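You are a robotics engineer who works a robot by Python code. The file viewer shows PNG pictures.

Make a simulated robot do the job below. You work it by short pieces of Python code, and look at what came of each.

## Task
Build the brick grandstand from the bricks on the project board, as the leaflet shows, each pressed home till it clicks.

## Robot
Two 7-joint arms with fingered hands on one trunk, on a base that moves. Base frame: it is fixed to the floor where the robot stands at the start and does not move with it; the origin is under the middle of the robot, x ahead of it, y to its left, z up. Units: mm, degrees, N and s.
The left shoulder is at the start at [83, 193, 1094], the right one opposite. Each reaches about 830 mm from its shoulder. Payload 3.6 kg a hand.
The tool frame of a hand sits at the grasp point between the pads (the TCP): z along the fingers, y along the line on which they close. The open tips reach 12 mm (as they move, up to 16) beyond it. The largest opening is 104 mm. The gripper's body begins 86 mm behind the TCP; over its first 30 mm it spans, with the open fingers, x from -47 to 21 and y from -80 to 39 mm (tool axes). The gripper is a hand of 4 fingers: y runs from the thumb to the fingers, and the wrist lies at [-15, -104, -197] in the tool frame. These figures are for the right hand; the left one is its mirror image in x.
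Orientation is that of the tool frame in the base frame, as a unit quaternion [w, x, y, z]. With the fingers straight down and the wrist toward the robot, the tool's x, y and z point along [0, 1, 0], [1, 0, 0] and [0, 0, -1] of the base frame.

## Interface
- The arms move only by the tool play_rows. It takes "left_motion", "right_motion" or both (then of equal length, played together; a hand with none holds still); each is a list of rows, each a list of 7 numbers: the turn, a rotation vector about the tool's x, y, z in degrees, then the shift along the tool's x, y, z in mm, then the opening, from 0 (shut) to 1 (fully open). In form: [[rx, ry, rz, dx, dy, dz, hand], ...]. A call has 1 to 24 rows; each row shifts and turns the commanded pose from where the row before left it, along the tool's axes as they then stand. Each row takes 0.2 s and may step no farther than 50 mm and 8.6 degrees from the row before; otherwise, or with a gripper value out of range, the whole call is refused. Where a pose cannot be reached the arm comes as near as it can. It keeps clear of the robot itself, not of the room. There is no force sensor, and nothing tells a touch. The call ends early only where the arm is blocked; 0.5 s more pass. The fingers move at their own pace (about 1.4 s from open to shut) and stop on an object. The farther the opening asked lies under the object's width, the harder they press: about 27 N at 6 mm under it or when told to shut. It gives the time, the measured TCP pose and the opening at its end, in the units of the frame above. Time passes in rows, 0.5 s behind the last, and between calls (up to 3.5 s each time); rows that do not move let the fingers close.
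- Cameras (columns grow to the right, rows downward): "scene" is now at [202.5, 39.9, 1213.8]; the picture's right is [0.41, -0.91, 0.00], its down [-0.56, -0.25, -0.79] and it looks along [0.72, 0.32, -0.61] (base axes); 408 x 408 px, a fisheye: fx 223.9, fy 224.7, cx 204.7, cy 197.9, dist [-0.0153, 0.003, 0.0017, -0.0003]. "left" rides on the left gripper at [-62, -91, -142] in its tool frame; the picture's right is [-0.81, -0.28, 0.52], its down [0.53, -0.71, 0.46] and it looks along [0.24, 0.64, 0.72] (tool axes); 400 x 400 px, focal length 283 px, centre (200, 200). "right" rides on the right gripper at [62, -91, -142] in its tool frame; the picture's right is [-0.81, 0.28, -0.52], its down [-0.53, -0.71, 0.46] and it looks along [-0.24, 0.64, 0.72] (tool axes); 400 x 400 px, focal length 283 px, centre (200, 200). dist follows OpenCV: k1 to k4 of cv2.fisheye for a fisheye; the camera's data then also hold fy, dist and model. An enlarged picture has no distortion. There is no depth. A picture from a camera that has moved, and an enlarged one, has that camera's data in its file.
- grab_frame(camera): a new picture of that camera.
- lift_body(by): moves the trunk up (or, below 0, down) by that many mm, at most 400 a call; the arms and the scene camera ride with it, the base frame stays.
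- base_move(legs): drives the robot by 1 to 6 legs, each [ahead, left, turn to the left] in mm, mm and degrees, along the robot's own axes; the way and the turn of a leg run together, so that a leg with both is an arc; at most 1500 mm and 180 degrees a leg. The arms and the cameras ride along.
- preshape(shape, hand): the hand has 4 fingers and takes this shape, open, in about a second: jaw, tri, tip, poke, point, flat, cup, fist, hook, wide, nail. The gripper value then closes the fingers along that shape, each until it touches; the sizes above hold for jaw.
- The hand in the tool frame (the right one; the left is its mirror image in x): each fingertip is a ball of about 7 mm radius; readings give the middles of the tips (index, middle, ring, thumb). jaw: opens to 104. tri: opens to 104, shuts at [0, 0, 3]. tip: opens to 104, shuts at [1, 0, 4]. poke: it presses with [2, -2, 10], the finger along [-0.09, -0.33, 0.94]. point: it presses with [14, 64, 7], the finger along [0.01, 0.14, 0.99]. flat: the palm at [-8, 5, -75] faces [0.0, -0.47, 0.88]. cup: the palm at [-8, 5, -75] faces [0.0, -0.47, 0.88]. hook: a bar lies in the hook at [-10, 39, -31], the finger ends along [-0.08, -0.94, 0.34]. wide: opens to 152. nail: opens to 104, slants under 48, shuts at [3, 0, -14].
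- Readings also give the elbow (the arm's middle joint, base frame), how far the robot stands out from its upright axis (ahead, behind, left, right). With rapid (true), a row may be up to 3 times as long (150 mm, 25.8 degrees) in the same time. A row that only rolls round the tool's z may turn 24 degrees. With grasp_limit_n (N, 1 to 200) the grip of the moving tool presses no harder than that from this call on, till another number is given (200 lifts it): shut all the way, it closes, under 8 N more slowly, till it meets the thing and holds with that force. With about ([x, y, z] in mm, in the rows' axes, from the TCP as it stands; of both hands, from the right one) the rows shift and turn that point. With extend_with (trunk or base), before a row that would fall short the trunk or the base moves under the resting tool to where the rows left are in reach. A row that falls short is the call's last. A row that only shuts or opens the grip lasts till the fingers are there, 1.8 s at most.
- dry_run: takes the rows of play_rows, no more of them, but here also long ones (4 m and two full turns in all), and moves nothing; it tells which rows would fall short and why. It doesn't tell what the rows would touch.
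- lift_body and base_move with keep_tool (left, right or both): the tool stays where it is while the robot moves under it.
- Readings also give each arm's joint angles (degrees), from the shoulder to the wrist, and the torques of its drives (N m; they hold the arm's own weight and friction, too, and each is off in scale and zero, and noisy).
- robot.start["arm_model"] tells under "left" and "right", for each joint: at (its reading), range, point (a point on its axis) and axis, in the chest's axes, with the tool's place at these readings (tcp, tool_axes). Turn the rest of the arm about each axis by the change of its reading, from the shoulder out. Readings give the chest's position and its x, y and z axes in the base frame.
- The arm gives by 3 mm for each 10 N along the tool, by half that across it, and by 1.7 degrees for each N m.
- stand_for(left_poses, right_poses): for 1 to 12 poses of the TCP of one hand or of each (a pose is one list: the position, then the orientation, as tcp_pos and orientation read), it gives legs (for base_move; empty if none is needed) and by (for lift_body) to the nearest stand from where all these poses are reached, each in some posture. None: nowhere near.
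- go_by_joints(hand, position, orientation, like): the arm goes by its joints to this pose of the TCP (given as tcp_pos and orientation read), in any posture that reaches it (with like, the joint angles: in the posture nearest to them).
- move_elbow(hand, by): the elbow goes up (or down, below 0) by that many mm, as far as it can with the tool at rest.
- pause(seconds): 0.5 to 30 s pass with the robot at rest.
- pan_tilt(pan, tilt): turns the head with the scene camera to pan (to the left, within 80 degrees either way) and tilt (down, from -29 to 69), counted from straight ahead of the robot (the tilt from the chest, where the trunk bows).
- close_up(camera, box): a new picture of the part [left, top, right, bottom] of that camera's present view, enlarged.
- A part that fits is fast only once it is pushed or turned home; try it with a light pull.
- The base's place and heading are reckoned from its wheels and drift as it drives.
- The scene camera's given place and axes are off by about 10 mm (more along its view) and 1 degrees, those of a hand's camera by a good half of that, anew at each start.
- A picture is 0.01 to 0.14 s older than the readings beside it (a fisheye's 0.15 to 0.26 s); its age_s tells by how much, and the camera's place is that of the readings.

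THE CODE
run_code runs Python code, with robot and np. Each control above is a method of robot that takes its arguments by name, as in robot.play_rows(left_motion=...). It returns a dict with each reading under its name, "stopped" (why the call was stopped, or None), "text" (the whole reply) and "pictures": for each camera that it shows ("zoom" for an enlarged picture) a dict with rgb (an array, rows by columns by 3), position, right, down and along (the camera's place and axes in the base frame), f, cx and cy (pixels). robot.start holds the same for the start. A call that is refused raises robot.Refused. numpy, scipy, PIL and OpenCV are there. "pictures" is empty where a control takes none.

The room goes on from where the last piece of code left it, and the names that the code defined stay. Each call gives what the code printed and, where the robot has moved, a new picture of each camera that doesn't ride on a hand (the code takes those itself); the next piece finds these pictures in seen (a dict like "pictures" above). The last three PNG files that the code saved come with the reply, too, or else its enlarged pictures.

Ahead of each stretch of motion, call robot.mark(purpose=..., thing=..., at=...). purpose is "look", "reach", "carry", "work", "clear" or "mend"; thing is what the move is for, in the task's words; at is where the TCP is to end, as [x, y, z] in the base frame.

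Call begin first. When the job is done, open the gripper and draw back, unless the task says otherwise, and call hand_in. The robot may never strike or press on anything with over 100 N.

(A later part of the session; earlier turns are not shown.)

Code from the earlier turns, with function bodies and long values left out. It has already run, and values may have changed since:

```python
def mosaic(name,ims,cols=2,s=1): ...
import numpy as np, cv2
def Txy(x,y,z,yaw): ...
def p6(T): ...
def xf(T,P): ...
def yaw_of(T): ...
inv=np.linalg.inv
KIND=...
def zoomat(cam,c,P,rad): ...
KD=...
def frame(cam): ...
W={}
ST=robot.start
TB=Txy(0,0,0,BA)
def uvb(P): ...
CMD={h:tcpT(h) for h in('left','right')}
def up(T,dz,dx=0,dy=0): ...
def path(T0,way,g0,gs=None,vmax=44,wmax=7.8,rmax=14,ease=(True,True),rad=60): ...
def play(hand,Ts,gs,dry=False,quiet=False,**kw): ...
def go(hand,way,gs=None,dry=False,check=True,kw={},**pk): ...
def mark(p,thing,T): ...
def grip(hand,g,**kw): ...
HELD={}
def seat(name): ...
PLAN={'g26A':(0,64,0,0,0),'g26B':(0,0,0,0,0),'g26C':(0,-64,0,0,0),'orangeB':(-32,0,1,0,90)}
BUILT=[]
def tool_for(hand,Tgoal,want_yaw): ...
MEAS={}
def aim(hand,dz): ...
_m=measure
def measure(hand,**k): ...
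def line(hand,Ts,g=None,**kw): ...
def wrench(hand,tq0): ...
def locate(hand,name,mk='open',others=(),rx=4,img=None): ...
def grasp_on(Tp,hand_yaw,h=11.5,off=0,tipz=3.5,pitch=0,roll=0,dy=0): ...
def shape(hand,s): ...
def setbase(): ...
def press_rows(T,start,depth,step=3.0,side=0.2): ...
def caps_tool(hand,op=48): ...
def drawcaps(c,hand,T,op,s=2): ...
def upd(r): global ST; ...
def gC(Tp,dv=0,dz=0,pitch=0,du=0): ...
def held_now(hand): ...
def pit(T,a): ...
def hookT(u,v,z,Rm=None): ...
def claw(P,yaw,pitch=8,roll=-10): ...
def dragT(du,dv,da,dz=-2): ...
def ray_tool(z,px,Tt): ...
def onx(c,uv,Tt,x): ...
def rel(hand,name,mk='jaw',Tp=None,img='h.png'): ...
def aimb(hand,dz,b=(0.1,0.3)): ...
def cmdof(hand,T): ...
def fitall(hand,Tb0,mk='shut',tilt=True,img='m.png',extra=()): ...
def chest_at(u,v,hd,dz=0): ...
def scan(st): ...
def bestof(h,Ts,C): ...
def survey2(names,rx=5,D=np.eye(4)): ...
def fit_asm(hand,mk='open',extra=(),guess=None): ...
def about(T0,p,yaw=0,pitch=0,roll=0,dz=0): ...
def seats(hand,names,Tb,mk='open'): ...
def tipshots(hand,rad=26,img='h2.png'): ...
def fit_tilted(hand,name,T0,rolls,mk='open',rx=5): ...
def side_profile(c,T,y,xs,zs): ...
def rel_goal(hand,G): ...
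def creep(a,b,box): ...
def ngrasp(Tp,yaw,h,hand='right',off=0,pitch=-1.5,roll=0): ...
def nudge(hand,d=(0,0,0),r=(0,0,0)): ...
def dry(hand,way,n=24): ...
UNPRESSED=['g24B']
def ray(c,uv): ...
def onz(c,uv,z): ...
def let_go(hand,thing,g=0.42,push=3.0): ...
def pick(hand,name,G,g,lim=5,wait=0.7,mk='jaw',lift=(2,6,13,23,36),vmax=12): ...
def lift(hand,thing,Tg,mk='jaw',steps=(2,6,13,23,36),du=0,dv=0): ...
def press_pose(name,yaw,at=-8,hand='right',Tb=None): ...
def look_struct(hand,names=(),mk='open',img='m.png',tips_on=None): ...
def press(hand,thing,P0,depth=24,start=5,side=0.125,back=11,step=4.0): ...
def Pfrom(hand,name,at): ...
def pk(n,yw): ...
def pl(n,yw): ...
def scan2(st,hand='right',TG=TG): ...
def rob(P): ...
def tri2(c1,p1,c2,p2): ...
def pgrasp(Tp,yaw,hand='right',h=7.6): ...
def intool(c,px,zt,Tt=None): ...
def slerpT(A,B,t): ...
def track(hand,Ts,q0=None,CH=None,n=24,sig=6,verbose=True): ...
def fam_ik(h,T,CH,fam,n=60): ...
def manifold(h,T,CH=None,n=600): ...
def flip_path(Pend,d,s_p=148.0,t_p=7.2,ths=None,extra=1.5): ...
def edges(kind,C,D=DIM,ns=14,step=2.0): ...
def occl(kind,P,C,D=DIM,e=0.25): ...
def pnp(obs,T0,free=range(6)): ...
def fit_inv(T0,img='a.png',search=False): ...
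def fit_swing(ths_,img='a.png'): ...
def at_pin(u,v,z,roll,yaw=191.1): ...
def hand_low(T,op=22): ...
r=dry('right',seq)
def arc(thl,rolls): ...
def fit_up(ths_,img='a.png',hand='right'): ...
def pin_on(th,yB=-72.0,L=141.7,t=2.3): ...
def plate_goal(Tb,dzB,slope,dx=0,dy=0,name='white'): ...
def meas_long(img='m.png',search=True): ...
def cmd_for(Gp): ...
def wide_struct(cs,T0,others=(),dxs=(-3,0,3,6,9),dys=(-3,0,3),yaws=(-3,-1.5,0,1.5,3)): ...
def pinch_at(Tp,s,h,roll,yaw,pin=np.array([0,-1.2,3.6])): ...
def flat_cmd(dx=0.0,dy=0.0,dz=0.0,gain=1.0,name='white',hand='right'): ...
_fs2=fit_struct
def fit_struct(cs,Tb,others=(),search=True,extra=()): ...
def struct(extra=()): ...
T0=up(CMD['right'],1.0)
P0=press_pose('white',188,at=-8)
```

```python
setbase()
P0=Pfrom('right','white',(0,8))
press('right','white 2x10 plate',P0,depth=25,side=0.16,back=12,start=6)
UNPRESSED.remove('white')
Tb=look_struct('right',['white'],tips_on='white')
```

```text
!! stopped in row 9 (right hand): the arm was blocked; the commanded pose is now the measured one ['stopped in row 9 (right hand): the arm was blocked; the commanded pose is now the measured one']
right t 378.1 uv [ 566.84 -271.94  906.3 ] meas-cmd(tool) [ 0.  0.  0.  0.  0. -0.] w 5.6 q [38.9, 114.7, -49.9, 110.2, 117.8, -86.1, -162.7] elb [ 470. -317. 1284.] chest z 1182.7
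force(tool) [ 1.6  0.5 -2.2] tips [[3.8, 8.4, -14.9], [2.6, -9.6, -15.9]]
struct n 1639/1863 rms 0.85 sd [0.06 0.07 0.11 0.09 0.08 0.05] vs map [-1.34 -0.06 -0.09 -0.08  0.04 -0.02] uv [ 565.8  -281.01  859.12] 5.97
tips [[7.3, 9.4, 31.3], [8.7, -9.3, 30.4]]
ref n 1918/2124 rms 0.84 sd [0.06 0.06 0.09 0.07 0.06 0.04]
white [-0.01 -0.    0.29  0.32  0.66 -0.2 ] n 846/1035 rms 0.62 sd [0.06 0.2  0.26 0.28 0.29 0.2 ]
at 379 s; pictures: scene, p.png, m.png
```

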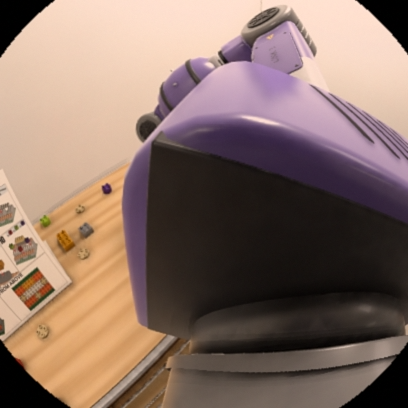

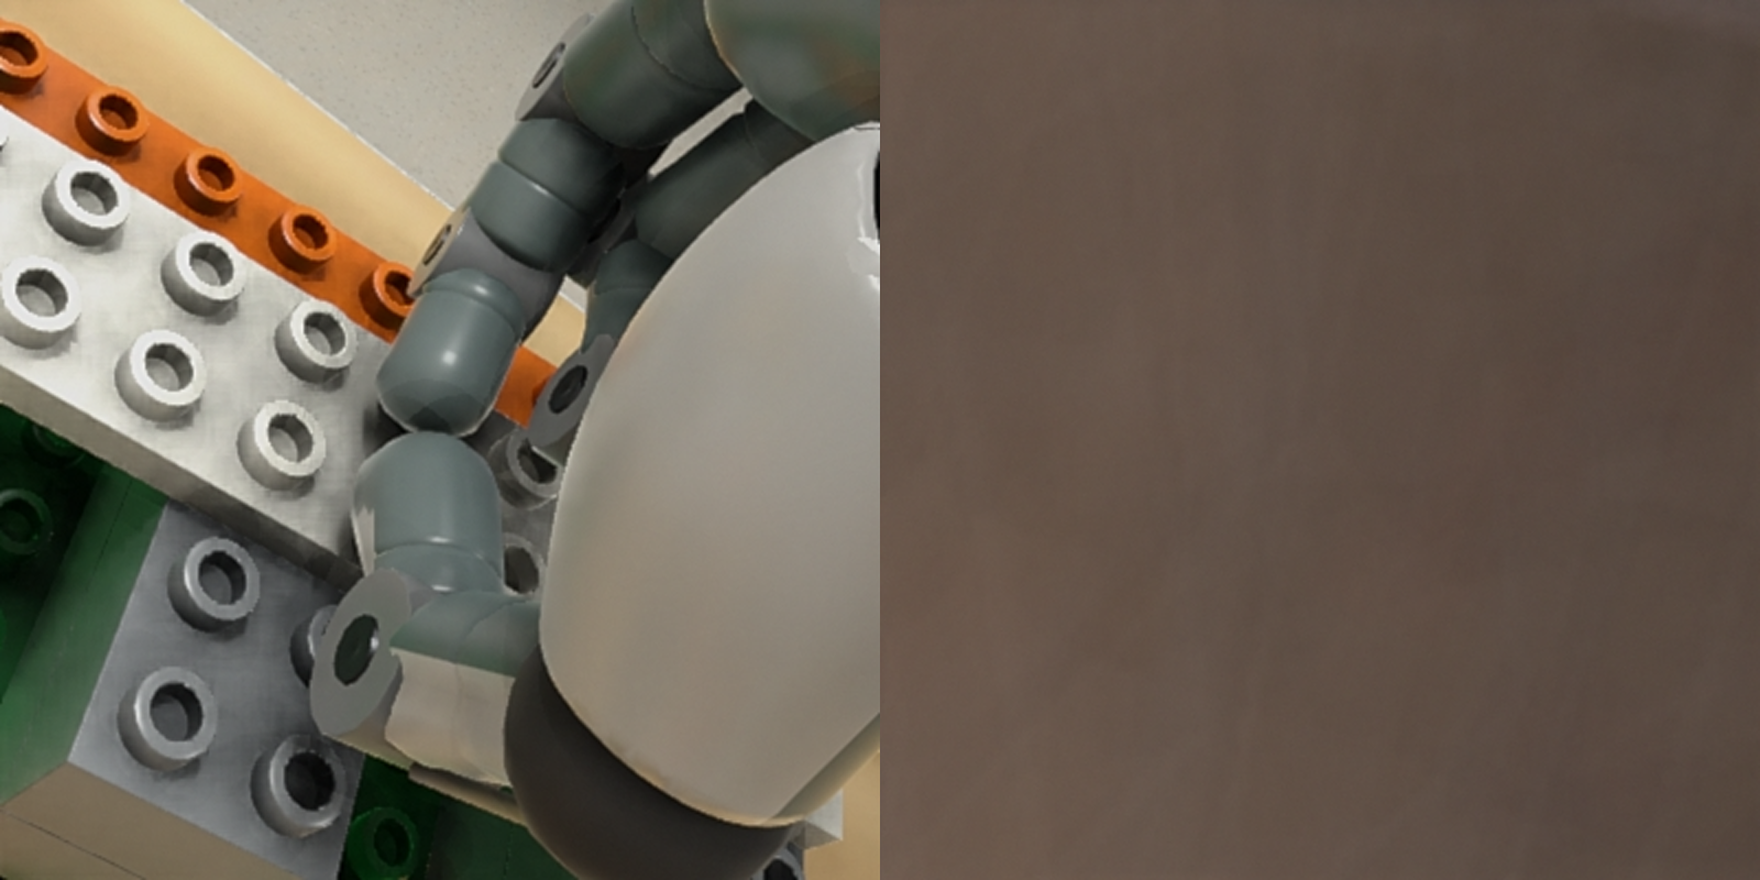

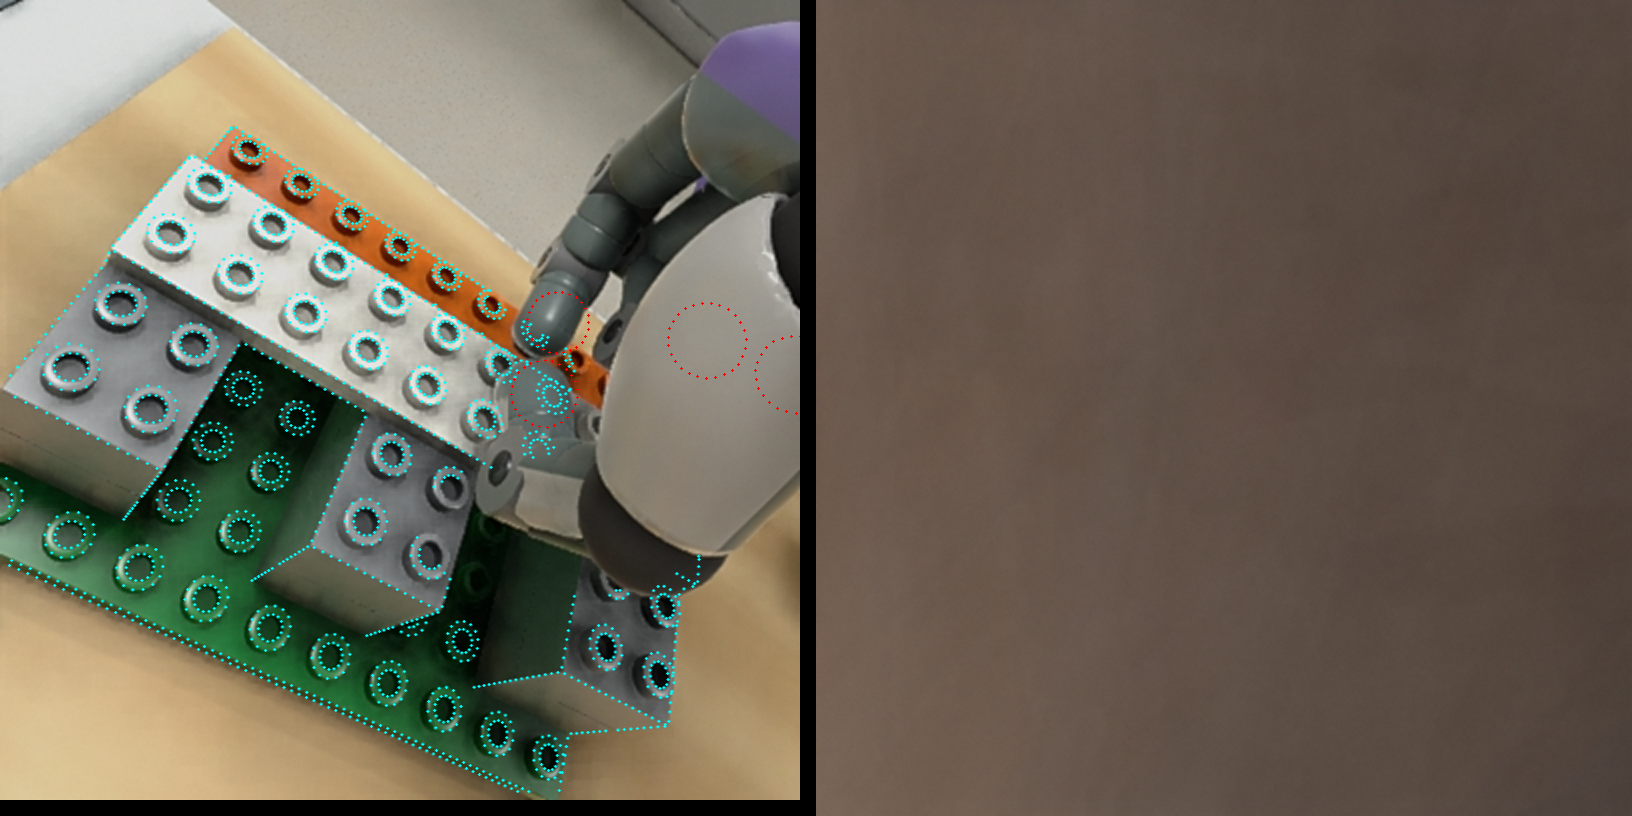

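```python
setbase()
def press(hand,thing,P0,depth=23,start=5,side=0.16,back=12,step=4.0,shots=True):
    mark('work',thing,up(P0,-4))
    tq0=np.array(ST[hand+'_joint torques'],float)
    r=line(hand,[up(P0,start)]+press_rows(P0,start,depth,step=step,side=side))
    w,dt=wrench(hand,tq0); print('force(tool)',w.round(1),'tips',np.array(ST[hand+'_fingertips'])[[0,3]].tolist())
    if shots: tipshots(hand,rad=40,img='p.png')
    if back:
        mark('clear',thing,up(P0,back))
        way=[] if r['stopped'] else [press_rows(P0,-depth*0.55+step,depth*0.55,step=step,side=side)[-1],up(P0,0)]
        line(hand,way+[up(P0,back*0.6),up(P0,back)],quiet=True)
c0=frame('right')
mosaic('a.png',[cv2.resize(zoomat('right',c0,xf(Tb,[[16,y,44]])[0],r)['rgb'],(700,700),interpolation=cv2.INTER_CUBIC) for y,r in ((-64,24),(-4,22),(72,22))],3,0.9)
```

```text
at 379 s; pictures: a.png
```

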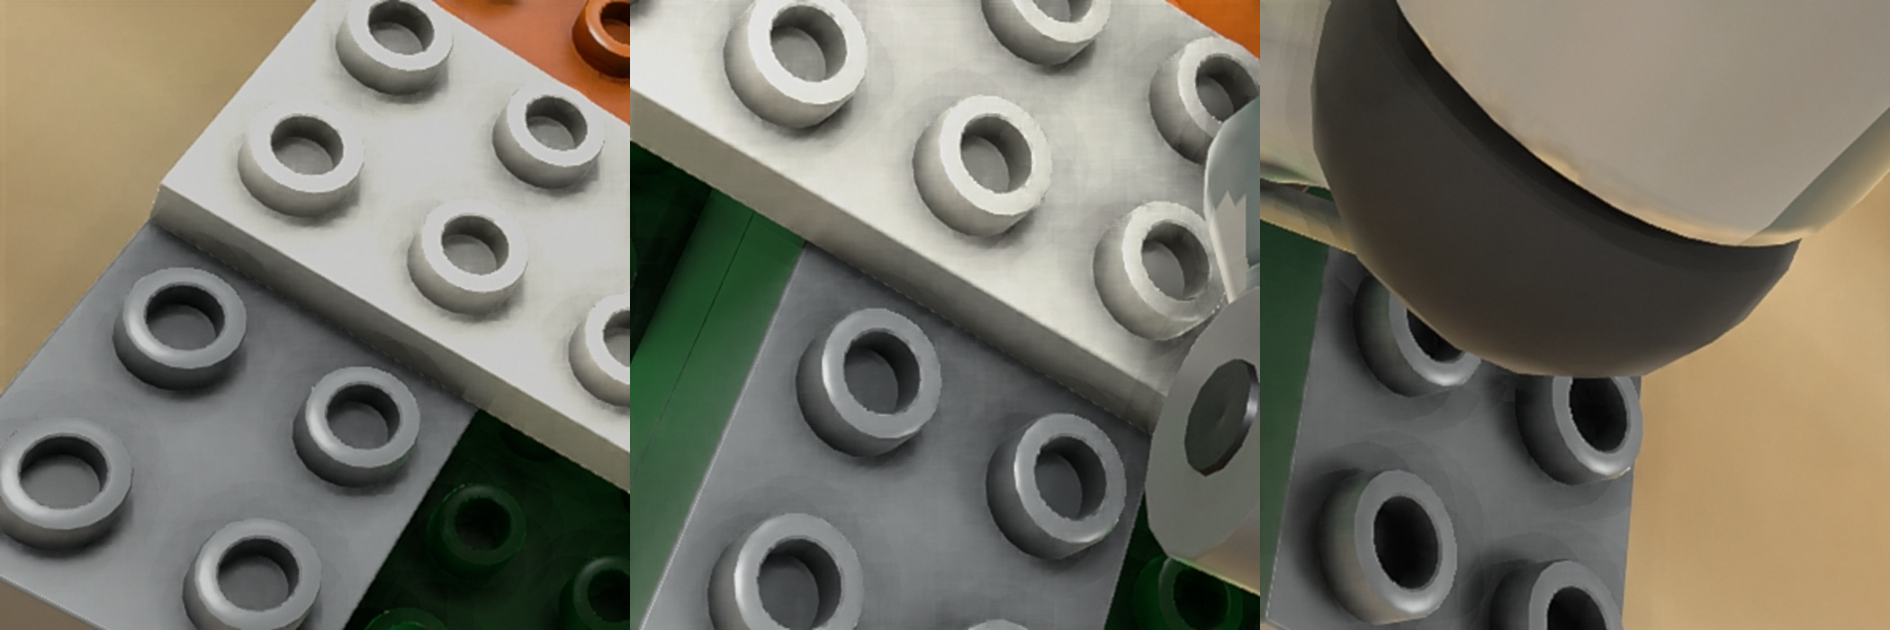

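```python
yb=yaw_of(inv(TB)@W['base'])
def legs(hand,Ts0,q=None,CH=None,**k):
    out=[]
    for A,way in Ts0:
        Ts,g=path(A,way,0,None,**k); o=track(hand,Ts,q0=q,CH=CH,verbose=False); q=o[-1][3]
        print(len(Ts),'rows; min margin',int(min(x[0] for x in o)),'end',int(o[-1][0]),'err',round(max(x[2] for x in o),1),'step',round(max(x[1] for x in o)),q.round(),o[-1][4].round())
    return q
gB=pk('g22B',91); gC=pk('g22C',21); gA=pk('g22A',84); gA2=pk('g22A',174)
pR,pM,pL=[pl(n,yb+90) for n in ('g22C','g22B','g22A')]
q=legs('right',[(CMD['right'],[up(CMD['right'],20),up(gB,60),gB]),(gB,[up(gB,60),up(pM,30),pM]),(pM,[up(pM,35),up(gC,60),gC]),(gC,[up(gC,70),up(pR,30),pR]),(pR,[up(pR,40),up(pL,40),up(gA2,60),gA2]),(gA2,[up(gA2,70),up(pL,30),pL])])
q=legs('right',[(pR,[up(pR,40),up(pL,40),up(gA,60),gA]),(gA,[up(gA,70),up(pL,30),pL])],q=q)
```

```text
17 rows; min margin 7 end 18 err 0.0 step 14 [-47. 111.  48.  75. 145. -54. -86.] [ 588. -250. 1188.]
12 rows; min margin 20 end 22 err 0.0 step 9 [-44.  55.  74.  99. 117. -93. -92.] [ 334. -363. 1117.]
15 rows; min margin 19 end 31 err 0.0 step 7 [-34.  63.  61.  79. 100. -52. -37.] [ 385. -358. 1106.]
15 rows; min margin 15 end 17 err 0.0 step 8 [ -48.   59.   76.   84.  119.  -97. -104.] [ 352. -366. 1134.]
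19 rows; min margin 0 end 0 err 95.3 step 13 [-66. 147.  79.  97. 121. -68. -82.] [ 656.  -62. 1150.]
17 rows; min margin 0 end 26 err 90.8 step 13 [-39.  54.  71. 113. 114. -89. -81.] [ 331. -360. 1101.]
19 rows; min margin 0 end 0 err 42.4 step 28 [-66. 147.  71. 130.  43. -51.  56.] [ 655.  -63. 1146.]
16 rows; min margin 0 end 26 err 41.2 step 17 [-40.  54.  71. 113. 114. -88. -81.] [ 331. -360. 1102.]
at 379 s; pictures: none, as the robot has not moved
```

```python
G=grasp_on(W['g22B'],91,h=11,off=-1.5,dy=2.5)
mark('reach','grey 2x2 brick',G)
go('right',[up(CMD['right'],22,12),up(G,72,-30),up(G,48)],[0.2,1.0,1.0],rad=35,kw=dict(grasp_limit_n=20))
shape('right','tri')
go('right',[up(G,28)],[0.42],vmax=7,check=False); grip('right',0.42)
W['g22B']=locate('right','g22B','jaw',img='h.png',rx=6)
G=grasp_on(W['g22B'],91,h=11,off=-1.5,dy=2.5); print(p6(inv(CMD['right'])@G),ST['right_fingertips'])
```

```text
17 rows: every row is in reach
right t 383.2 uv [819.83 -45.39 922.4 ] meas-cmd(tool) [-1.56  1.15 -1.22 -0.27  0.19 -0.13] w 95.1 q [65.4, 60.9, -20.1, 76.1, 96.4, -88.1, -64.0] elb [ 568. -240. 1064.] chest z 1182.7
tri 95.3 [[9.1, 58.7, 3.4], [-9.5, 54.3, 3.4], [-25.5, -6.2, -55.4], [0.0, -59.4, 2.7]] None
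right t 386.3 uv [819.13 -45.26 899.9 ] meas-cmd(tool) [-0.87  1.3   1.28 -0.25  0.07 -0.24] w 46.6 q [63.2, 60.2, -20.1, 75.4, 95.8, -86.1, -65.8] elb [ 565. -242. 1057.] chest z 1182.7
grip 43.4 [[9.6, 27.4, 4.0], [-9.2, 28.3, 4.5], [-25.5, -6.2, -55.4], [-0.2, -29.3, 2.4]] None
g22B vs map [-2.7  -1.77 -2.19  0.    0.   -0.02] score 0.47 n 161/173 rms 0.73 sd [0.3  0.55 0.91 0.36]
[ 3.92 -2.64 29.46  0.35  0.    0.3 ] [[9.6, 27.4, 4.0], [-9.2, 28.3, 4.5], [-25.5, -6.2, -55.4], [-0.2, -29.3, 2.4]]
at 387 s; pictures: scene, h.png
```

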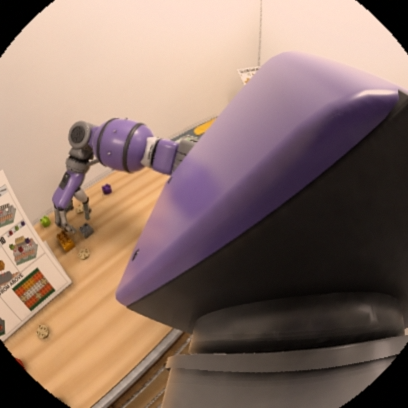

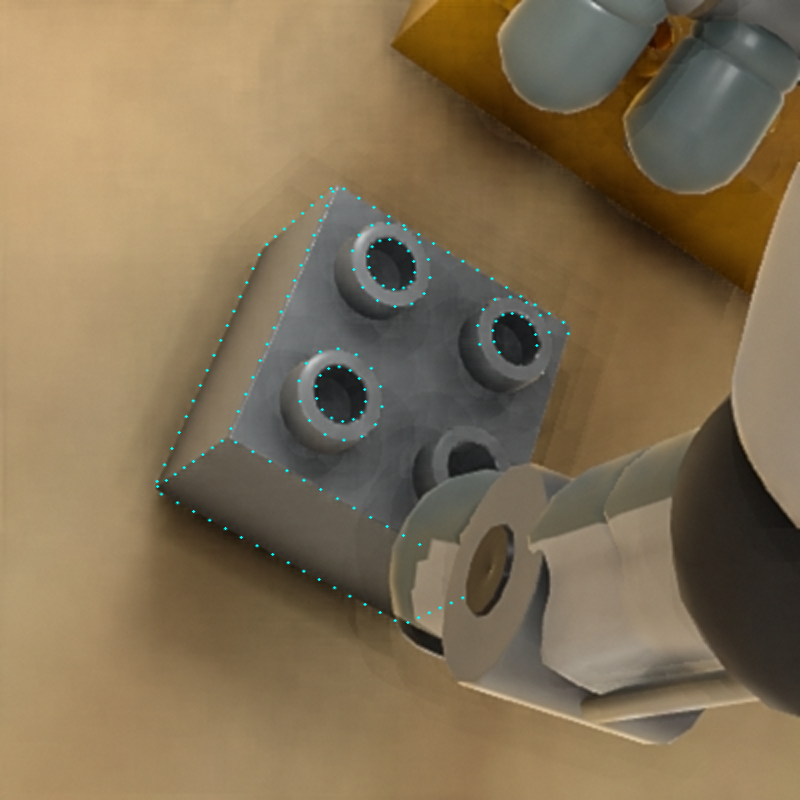

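```python
import time, inspect
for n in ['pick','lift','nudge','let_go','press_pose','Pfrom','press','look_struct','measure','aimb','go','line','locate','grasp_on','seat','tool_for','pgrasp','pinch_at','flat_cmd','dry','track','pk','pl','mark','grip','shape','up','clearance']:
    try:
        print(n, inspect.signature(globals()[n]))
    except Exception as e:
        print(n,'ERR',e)
print(BUILT,UNPRESSED,HELD)
print(PLAN)
```

```text
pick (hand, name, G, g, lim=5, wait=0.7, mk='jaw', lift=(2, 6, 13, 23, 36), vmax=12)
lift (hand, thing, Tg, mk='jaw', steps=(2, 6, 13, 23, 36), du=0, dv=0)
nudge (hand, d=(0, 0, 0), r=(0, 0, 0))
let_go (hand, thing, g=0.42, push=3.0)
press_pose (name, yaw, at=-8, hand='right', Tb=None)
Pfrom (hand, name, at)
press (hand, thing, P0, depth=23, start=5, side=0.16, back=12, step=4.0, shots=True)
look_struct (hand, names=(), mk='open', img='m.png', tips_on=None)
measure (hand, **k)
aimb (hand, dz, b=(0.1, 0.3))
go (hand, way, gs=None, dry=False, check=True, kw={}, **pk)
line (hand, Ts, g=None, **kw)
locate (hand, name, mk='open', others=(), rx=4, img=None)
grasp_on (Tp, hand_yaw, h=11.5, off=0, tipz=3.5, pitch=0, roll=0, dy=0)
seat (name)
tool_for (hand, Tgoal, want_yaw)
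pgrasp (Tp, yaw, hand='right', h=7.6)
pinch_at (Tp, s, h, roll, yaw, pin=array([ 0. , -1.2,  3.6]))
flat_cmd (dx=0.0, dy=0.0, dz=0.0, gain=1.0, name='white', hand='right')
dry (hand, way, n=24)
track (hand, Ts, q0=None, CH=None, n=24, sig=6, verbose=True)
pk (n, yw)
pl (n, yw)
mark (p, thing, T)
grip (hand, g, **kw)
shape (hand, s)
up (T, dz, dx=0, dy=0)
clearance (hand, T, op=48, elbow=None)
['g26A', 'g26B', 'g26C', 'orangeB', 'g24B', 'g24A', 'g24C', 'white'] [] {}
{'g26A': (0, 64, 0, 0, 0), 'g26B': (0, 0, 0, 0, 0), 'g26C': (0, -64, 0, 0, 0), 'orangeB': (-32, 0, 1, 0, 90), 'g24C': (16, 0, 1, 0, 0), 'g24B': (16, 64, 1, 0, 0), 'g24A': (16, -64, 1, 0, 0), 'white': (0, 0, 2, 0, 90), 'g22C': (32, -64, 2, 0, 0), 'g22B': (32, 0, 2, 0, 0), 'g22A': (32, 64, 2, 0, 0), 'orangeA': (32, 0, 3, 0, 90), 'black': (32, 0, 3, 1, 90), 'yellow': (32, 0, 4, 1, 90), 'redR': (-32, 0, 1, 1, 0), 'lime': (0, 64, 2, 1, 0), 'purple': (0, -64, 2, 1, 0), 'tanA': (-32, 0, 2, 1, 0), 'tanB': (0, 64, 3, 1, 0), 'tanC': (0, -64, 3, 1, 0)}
at 387 s; pictures: none, as the robot has not moved
```

```python
print(np.round(uvb(G),1) if callable(globals().get('uvb')) else '')
r=pick('right','g22B',G,0.41,lim=4)
print(r if not isinstance(r,np.ndarray) else np.round(r,2))
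```

```text
Traceback (most recent call last):
  File "code279", line 1, in <module>
    print(np.round(uvb(G),1) if callable(globals().get('uvb')) else '')
                   ~~~^^^
ValueError: matmul: Input operand 1 has a mismatch in its core dimension 0, with gufunc signature (n?,k),(k,m?)->(n?,m?) (size 3 is different from 4)
at 387 s; pictures: none, as the robot has not moved
```

```python
r=pick('right','g22B',G,0.41,lim=4)
print(r if not isinstance(r,np.ndarray) else np.round(r,2))
```

```text
right t 388.5 uv [816.59 -48.42 872.5 ] meas-cmd(tool) [-0.96 -0.04 -1.52 -0.27  0.19  0.19] w 43.7 q [59.3, 59.6, -19.6, 74.9, 95.5, -82.9, -67.9] elb [ 560. -244. 1045.] chest z 1182.7
grip 27.9 [[7.9, 19.0, 3.7], [-9.8, 20.1, 3.4], [-24.7, -6.8, -60.7], [0.8, -24.3, 3.2]] None
390.7 28.0 [[7.9, 19.0, 3.7], [-8.4, 18.6, 4.0], [-25.5, -5.7, -63.7], [0.8, -24.3, 3.2]]
g22B n 142/144 rms 0.56 sd [0.46 0.97 1.07 0.73 0.53 0.4 ] uv [814.5 -50.7 858.3] tilt [ 0.93 -0.16  0.77] 
 tips in piece [[-6.1, 21.7, 10.6], [10.2, 21.3, 10.3], [1.2, -21.6, 11.5]] w 28.0 tips [[7.9, 19.0, 3.7], [-8.4, 18.6, 4.0], [0.8, -24.3, 3.2]] tq [7.66, 10.74, 4.48, 2.81, 0.58, 0.2, 0.21]
[[-1.   -0.    0.    1.87]
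 [-0.    1.   -0.01 -2.58]
 [-0.   -0.01 -1.   14.5 ]
 [ 0.    0.    0.    1.  ]]
at 391 s; pictures: scene, g.png
```

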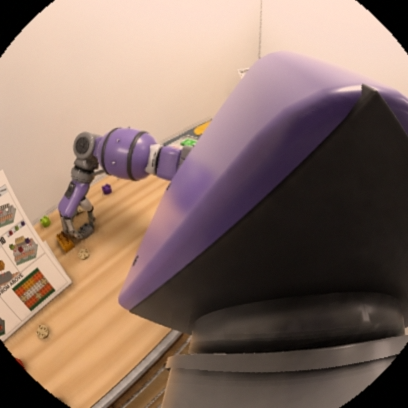

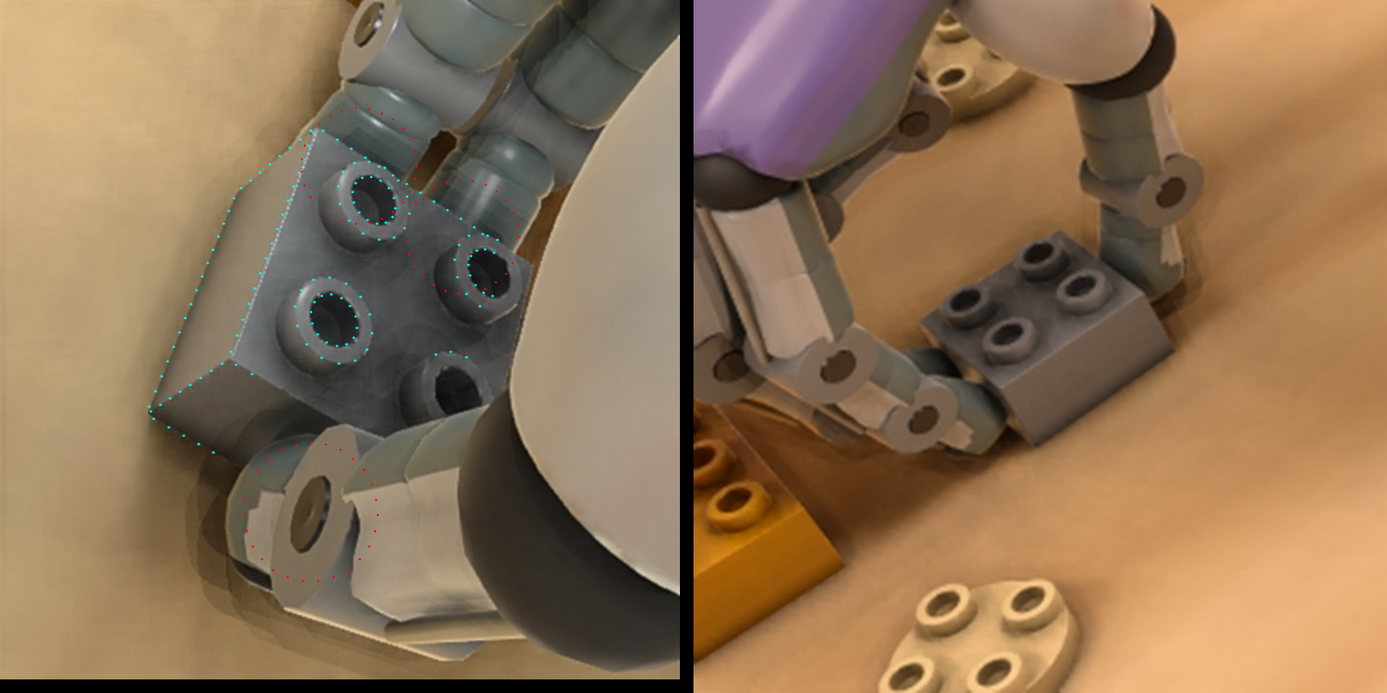

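```python
Tg=r
robot.mark(purpose='reach',thing='grey 2x2 brick',at=list(map(float,G[:3,3])))
grip('right',0,grasp_limit_n=5)
print(ST['time'],ST['right_grip_width'],ST['right_fingertips'])
```

```text
grip 26.4 [[9.1, 18.9, 4.2], [-8.4, 18.6, 4.0], [-24.6, -5.0, -64.0], [0.8, -24.3, 3.2]] None
391.2 26.4 [[9.1, 18.9, 4.2], [-8.4, 18.6, 4.0], [-24.6, -5.0, -64.0], [0.8, -24.3, 3.2]]
at 391 s; pictures: scene
```

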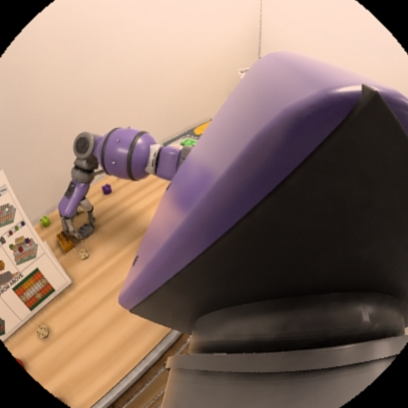

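```python
r=lift('right','grey 2x2 brick',Tg)
print(ST['right_fingertips'])
```

```text
right t 392.6 uv [815.3  -47.56 909.3 ] meas-cmd(tool) [ 0.31  0.85 -2.32 -0.27  0.19  0.32] w 25.8 q [62.1, 61.2, -18.8, 77.2, 96.3, -86.2, -64.4] elb [ 560. -246. 1061.] chest z 1182.7
g22B n 136/141 rms 0.99 sd [0.5  1.03 1.2  0.75 0.62 0.47] uv [813.4 -49.4 893. ] tilt [1.94 0.72 1.87] 
 tips in piece [[-7.4, 21.1, 11.0], [10.1, 20.5, 11.4], [0.2, -22.2, 13.3]] w 25.8 tips [[9.1, 18.9, 4.2], [-8.4, 18.6, 4.0], [0.8, -24.3, 3.2]] tq [7.98, 10.24, 4.81, 2.55, 0.6, 0.25, 0.19]
moved in hand [ 0.29  0.81 -1.36  1.02  0.9   1.13]
[[9.1, 18.9, 4.2], [-8.4, 18.6, 4.0], [-24.6, -5.0, -64.0], [0.8, -24.3, 3.2]]
at 393 s; pictures: scene, h.png
```

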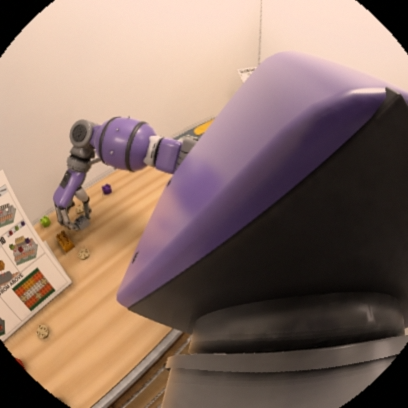

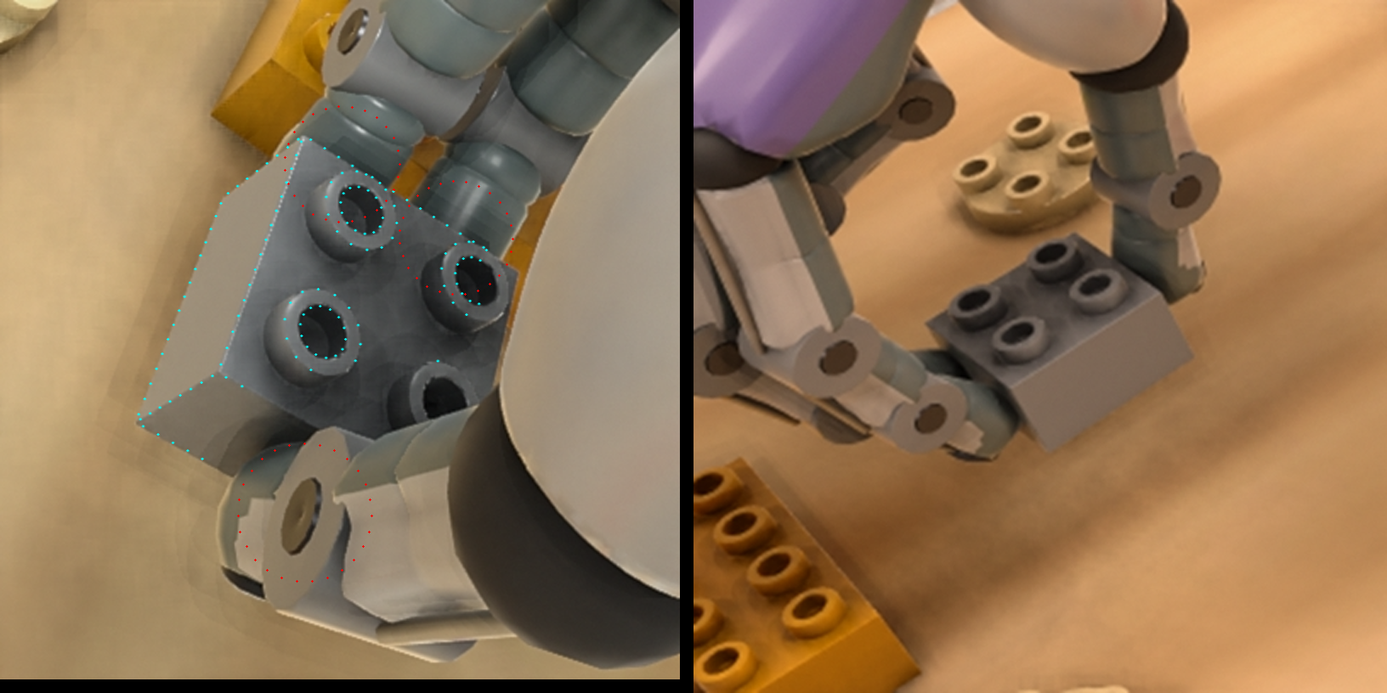

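```python
print(HELD['right'][0] if isinstance(HELD['right'],tuple) else HELD)
S=seat('g22B'); print(np.round(uvb(S[:3,3]),1))
Tt=tool_for('right',S,96)
if isinstance(Tt,tuple): print(len(Tt),[type(x) for x in Tt])
else: print(np.round(uvb(Tt[:3,3]),1))
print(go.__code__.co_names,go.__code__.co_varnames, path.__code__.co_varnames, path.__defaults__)
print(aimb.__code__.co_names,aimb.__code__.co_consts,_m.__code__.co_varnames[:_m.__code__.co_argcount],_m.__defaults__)
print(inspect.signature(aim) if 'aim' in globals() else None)
```

```text
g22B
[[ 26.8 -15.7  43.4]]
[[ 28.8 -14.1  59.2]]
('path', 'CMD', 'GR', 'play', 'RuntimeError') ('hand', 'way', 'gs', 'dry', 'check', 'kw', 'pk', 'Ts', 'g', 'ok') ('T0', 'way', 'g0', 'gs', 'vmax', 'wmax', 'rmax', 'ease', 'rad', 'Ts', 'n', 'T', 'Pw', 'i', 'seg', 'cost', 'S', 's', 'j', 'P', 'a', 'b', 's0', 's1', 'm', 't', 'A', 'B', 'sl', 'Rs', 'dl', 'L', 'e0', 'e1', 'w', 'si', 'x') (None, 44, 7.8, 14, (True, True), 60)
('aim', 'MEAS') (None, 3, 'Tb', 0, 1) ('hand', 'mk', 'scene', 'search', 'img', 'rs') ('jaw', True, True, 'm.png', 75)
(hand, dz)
at 393 s; pictures: none, as the robot has not moved
```

```python
print(list(W.keys()))
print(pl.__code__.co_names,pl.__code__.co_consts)
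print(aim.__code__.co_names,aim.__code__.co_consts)
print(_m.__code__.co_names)
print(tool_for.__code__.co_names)
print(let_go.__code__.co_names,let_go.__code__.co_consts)
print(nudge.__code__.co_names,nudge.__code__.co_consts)
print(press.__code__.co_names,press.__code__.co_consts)
print(MEAS.keys())
```

```text
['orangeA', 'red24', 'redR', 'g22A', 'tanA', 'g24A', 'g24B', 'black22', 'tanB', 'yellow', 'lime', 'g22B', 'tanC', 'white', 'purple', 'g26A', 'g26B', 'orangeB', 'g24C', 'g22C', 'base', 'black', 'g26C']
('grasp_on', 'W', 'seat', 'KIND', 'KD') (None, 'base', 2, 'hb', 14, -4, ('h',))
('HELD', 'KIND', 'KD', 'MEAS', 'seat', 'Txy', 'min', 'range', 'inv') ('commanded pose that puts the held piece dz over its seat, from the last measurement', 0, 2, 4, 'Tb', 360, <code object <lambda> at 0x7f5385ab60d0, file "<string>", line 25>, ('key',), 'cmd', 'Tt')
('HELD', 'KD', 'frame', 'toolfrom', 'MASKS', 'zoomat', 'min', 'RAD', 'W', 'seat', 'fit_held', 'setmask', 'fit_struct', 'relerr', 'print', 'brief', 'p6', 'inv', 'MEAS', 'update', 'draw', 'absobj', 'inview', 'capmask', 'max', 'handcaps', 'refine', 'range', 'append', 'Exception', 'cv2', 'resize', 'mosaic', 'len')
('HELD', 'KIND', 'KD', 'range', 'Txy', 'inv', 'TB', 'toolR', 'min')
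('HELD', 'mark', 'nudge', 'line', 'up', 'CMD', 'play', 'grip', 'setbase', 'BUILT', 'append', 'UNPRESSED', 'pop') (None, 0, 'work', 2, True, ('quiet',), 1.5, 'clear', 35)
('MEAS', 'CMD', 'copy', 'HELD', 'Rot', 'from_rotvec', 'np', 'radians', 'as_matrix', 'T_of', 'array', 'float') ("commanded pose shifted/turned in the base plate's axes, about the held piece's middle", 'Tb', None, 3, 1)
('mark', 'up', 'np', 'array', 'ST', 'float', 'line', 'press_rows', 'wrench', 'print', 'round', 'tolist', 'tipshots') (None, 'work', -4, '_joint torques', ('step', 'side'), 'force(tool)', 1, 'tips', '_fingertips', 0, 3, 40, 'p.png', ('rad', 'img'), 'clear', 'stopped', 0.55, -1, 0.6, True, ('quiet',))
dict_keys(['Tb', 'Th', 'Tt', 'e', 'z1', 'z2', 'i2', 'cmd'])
at 393 s; pictures: none, as the robot has not moved
```

```python
def Tr(x=0,y=0,z=0):
    T=np.eye(4); T[:3,3]=[x,y,z]; return T
def hover_for(hand,name,yaw,dz=12,dx=0,dy=0):
    return tool_for(hand,W['base']@Tr(dx,dy,dz)@seat(name),yaw)
H=hover_for('right','g22B',96,12,1.5,0)
print(np.round(uvb(H[:3,3]),1),np.round(uvb(CMD['right'][:3,3]),1))
C0=CMD['right'].copy()
mid1=slerpT(C0,H,0.15); mid1[2,3]=H[2,3]+25
mid2=up(H,25)
way=[mid1,mid2,H]
print(dry('right',way))
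```

```text
[[ 600.3 -275.2  930.3]] [[815.6 -48.4 907. ]]
every row is in reach
right fingertips at the last pose, as now bent (base frame): [[640.0, -49.0, 927.0], [657.0, -42.0, 928.0], [680.0, -56.0, 997.0], [666.0, -85.0, 930.0]]
{'stopped': None, 'text': 'every row is in reach\nright fingertips at the last pose, as now bent (base frame): [[640.0, -49.0, 927.0], [657.0, -42.0, 928.0], [680.0, -56.0, 997.0], [666.0, -85.0, 930.0]]', 'every row is in reach': '', 'right fingertips at the last pose, as now bent (base frame)': [[640.0, -49.0, 927.0], [657.0, -42.0, 928.0], [680.0, -56.0, 997.0], [666.0, -85.0, 930.0]], 'pictures': {}}
at 393 s; pictures: scene
```

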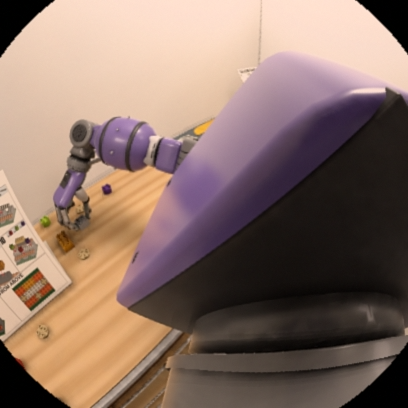

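```python
mark('carry','grey 2x2 brick',H)
go('right',way,vmax=30)
measure('right',scene=False)
```

```text
15 rows: every row is in reach
right t 396.2 uv [ 598.71 -275.05  932.4 ] meas-cmd(tool) [ 1.52  0.25 -2.09 -0.09  0.27  0.42] w 27.7 q [77.7, 123.3, -83.1, 101.8, 146.2, -66.9, -111.2] elb [ 366. -355. 1270.] chest z 1182.2
held n 271/289 rms 0.69 sd [0.36 0.7  0.83 0.57 0.43 0.32] moved in hand [-0.54 -0.54  0.95 -1.57  0.43 -0.64]
struct n 2011/2159 rms 0.85 sd [0.05 0.08 0.1  0.07 0.06 0.03] vs map [-1.59  0.05  1.83  0.12  0.11  0.01]
ERR hand cam [ 0.96  0.98 13.36 -1.45  0.59 -1.11]
at 396 s; pictures: scene, m.png
```

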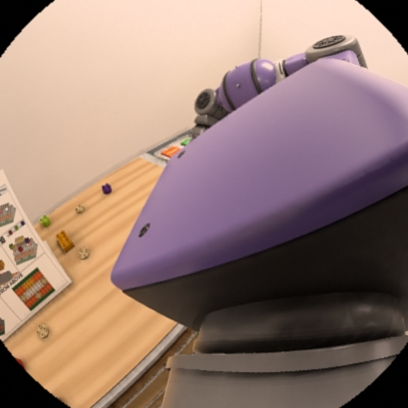

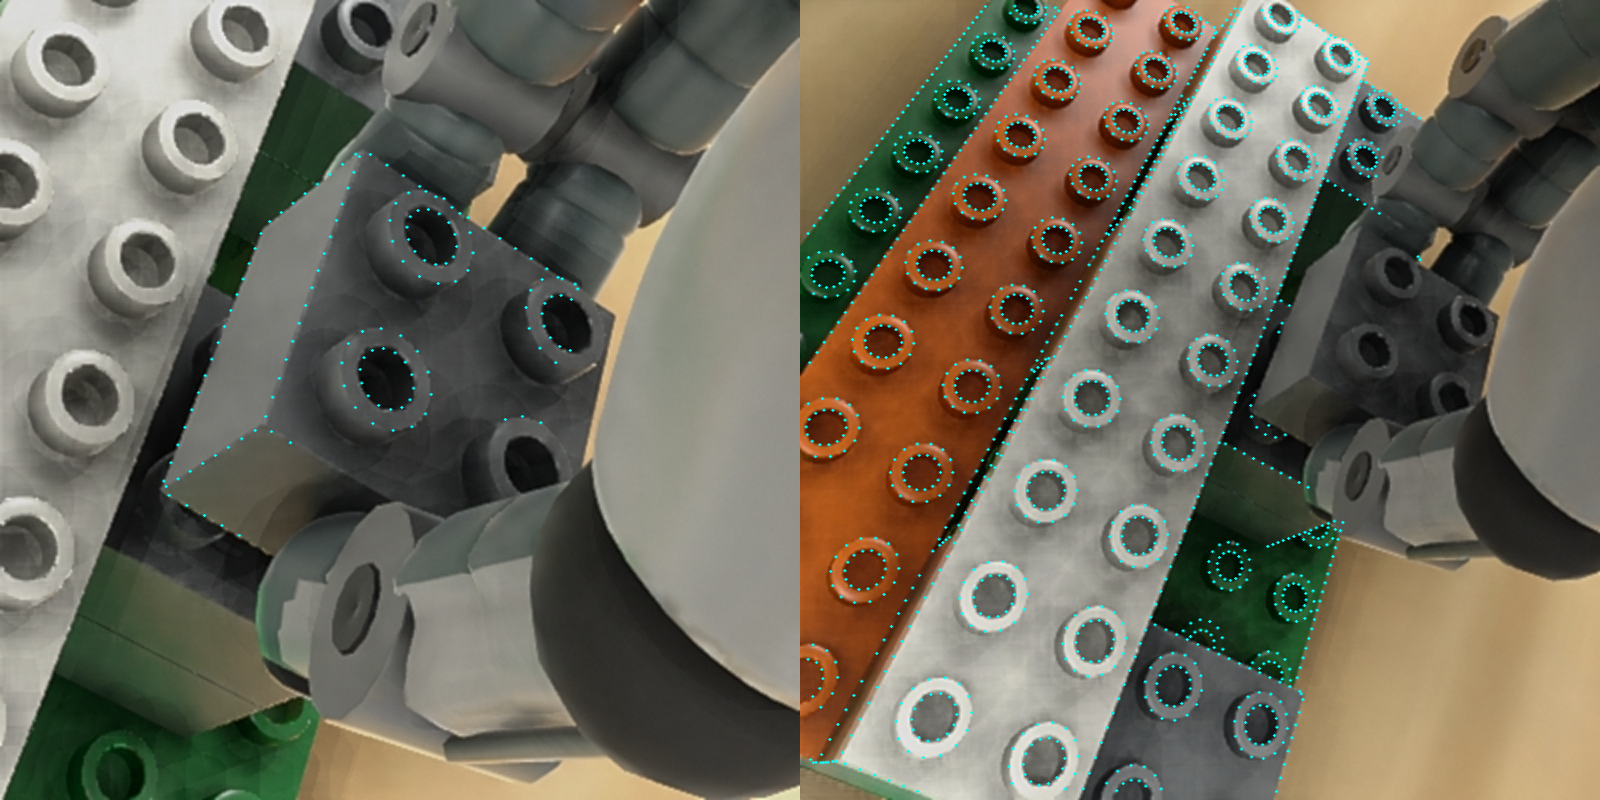

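```python
A=aimb('right',5.0,b=(1.2,0.3))
line('right',[slerpT(CMD['right'],A,0.6),A])
measure('right',scene=False)
```

```text
right t 397.0 uv [ 599.15 -274.04  922.5 ] meas-cmd(tool) [ 1.04  2.34 -0.47  0.09  0.22  0.13] w 27.7 q [78.9, 122.0, -85.2, 100.4, 147.0, -67.4, -114.2] elb [ 371. -352. 1261.] chest z 1182.2
held n 266/289 rms 0.68 sd [0.36 0.73 0.82 0.56 0.46 0.34] moved in hand [-0.01 -0.1   0.12  0.03 -0.1  -0.03]
struct n 1986/2151 rms 0.86 sd [0.05 0.08 0.09 0.06 0.06 0.03] vs map [-0.62  0.88  0.34 -0.07  0.11 -0.  ]
ERR hand cam [ 2.01 -0.22  5.14 -0.07 -0.27  0.14]
at 397 s; pictures: scene, m.png
```

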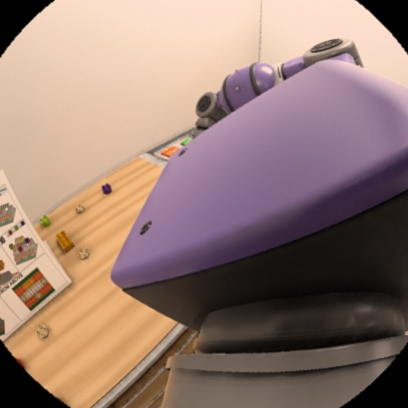

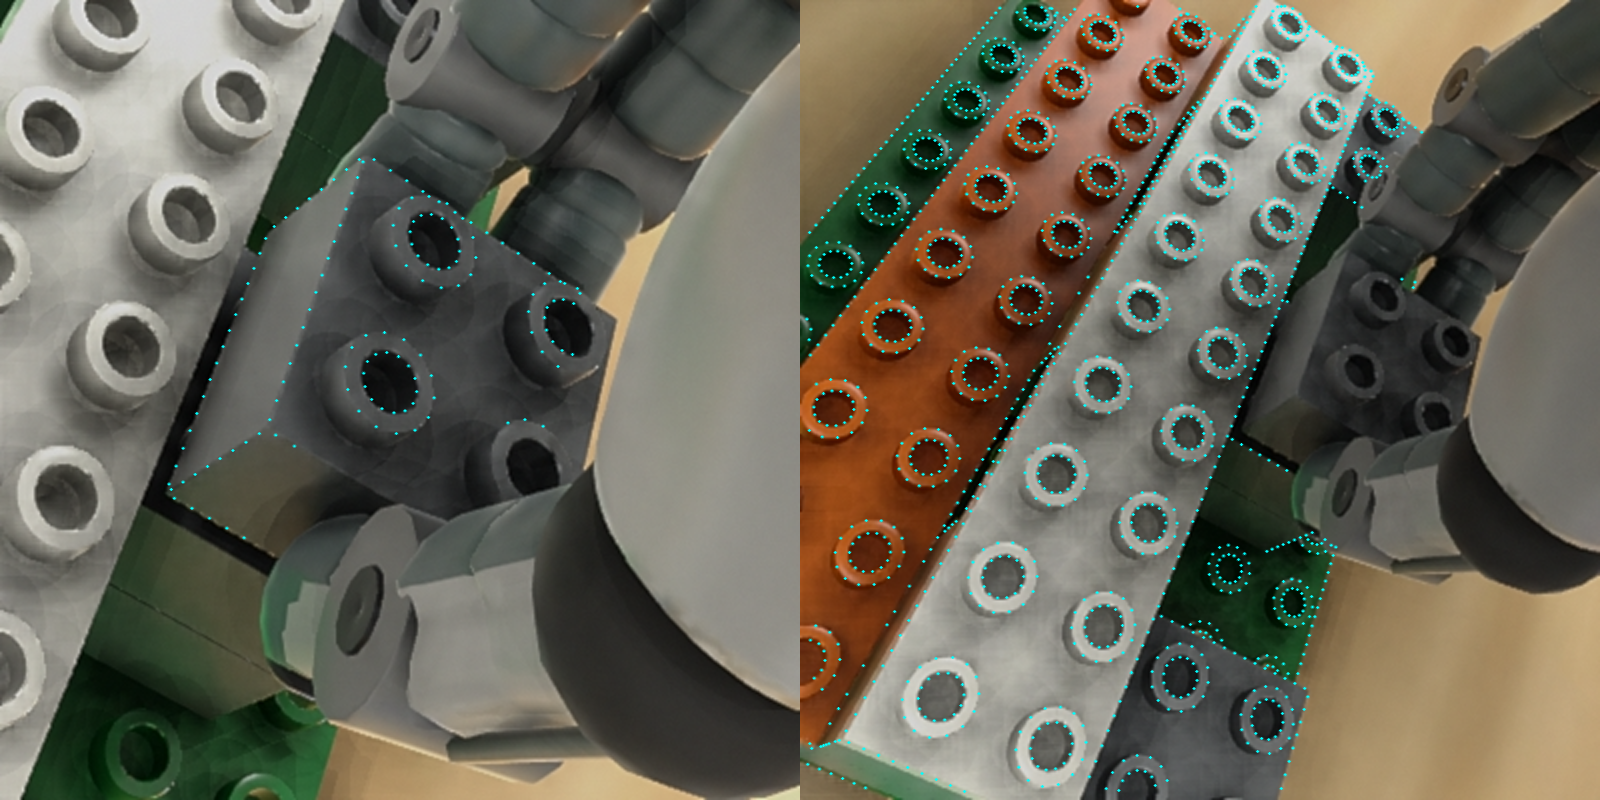

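```python
A=nudge('right',(-2.1,0.5,-0.5)); B=A.copy(); B[2,3]-=3.0
line('right',[A,A,B])
measure('right',scene=False)
```

```text
right t 397.9 uv [ 597.38 -274.92  920.8 ] meas-cmd(tool) [ 0.76  1.14 -2.26  0.1   0.22  0.24] w 27.8 q [79.0, 122.1, -85.9, 100.6, 147.0, -67.0, -114.5] elb [ 366. -355. 1263.] chest z 1182.2
held n 262/284 rms 0.66 sd [0.41 0.79 0.88 0.58 0.5  0.36] moved in hand [ 0.44  0.36 -0.17  0.51 -0.18 -0.06]
struct n 1959/2125 rms 0.85 sd [0.05 0.08 0.09 0.06 0.06 0.03] vs map [-1.3   0.27  0.46  0.04  0.05 -0.05]
ERR hand cam [ 0.56  0.35  2.77  0.41 -0.4   0.1 ]
at 398 s; pictures: scene, m.png
```

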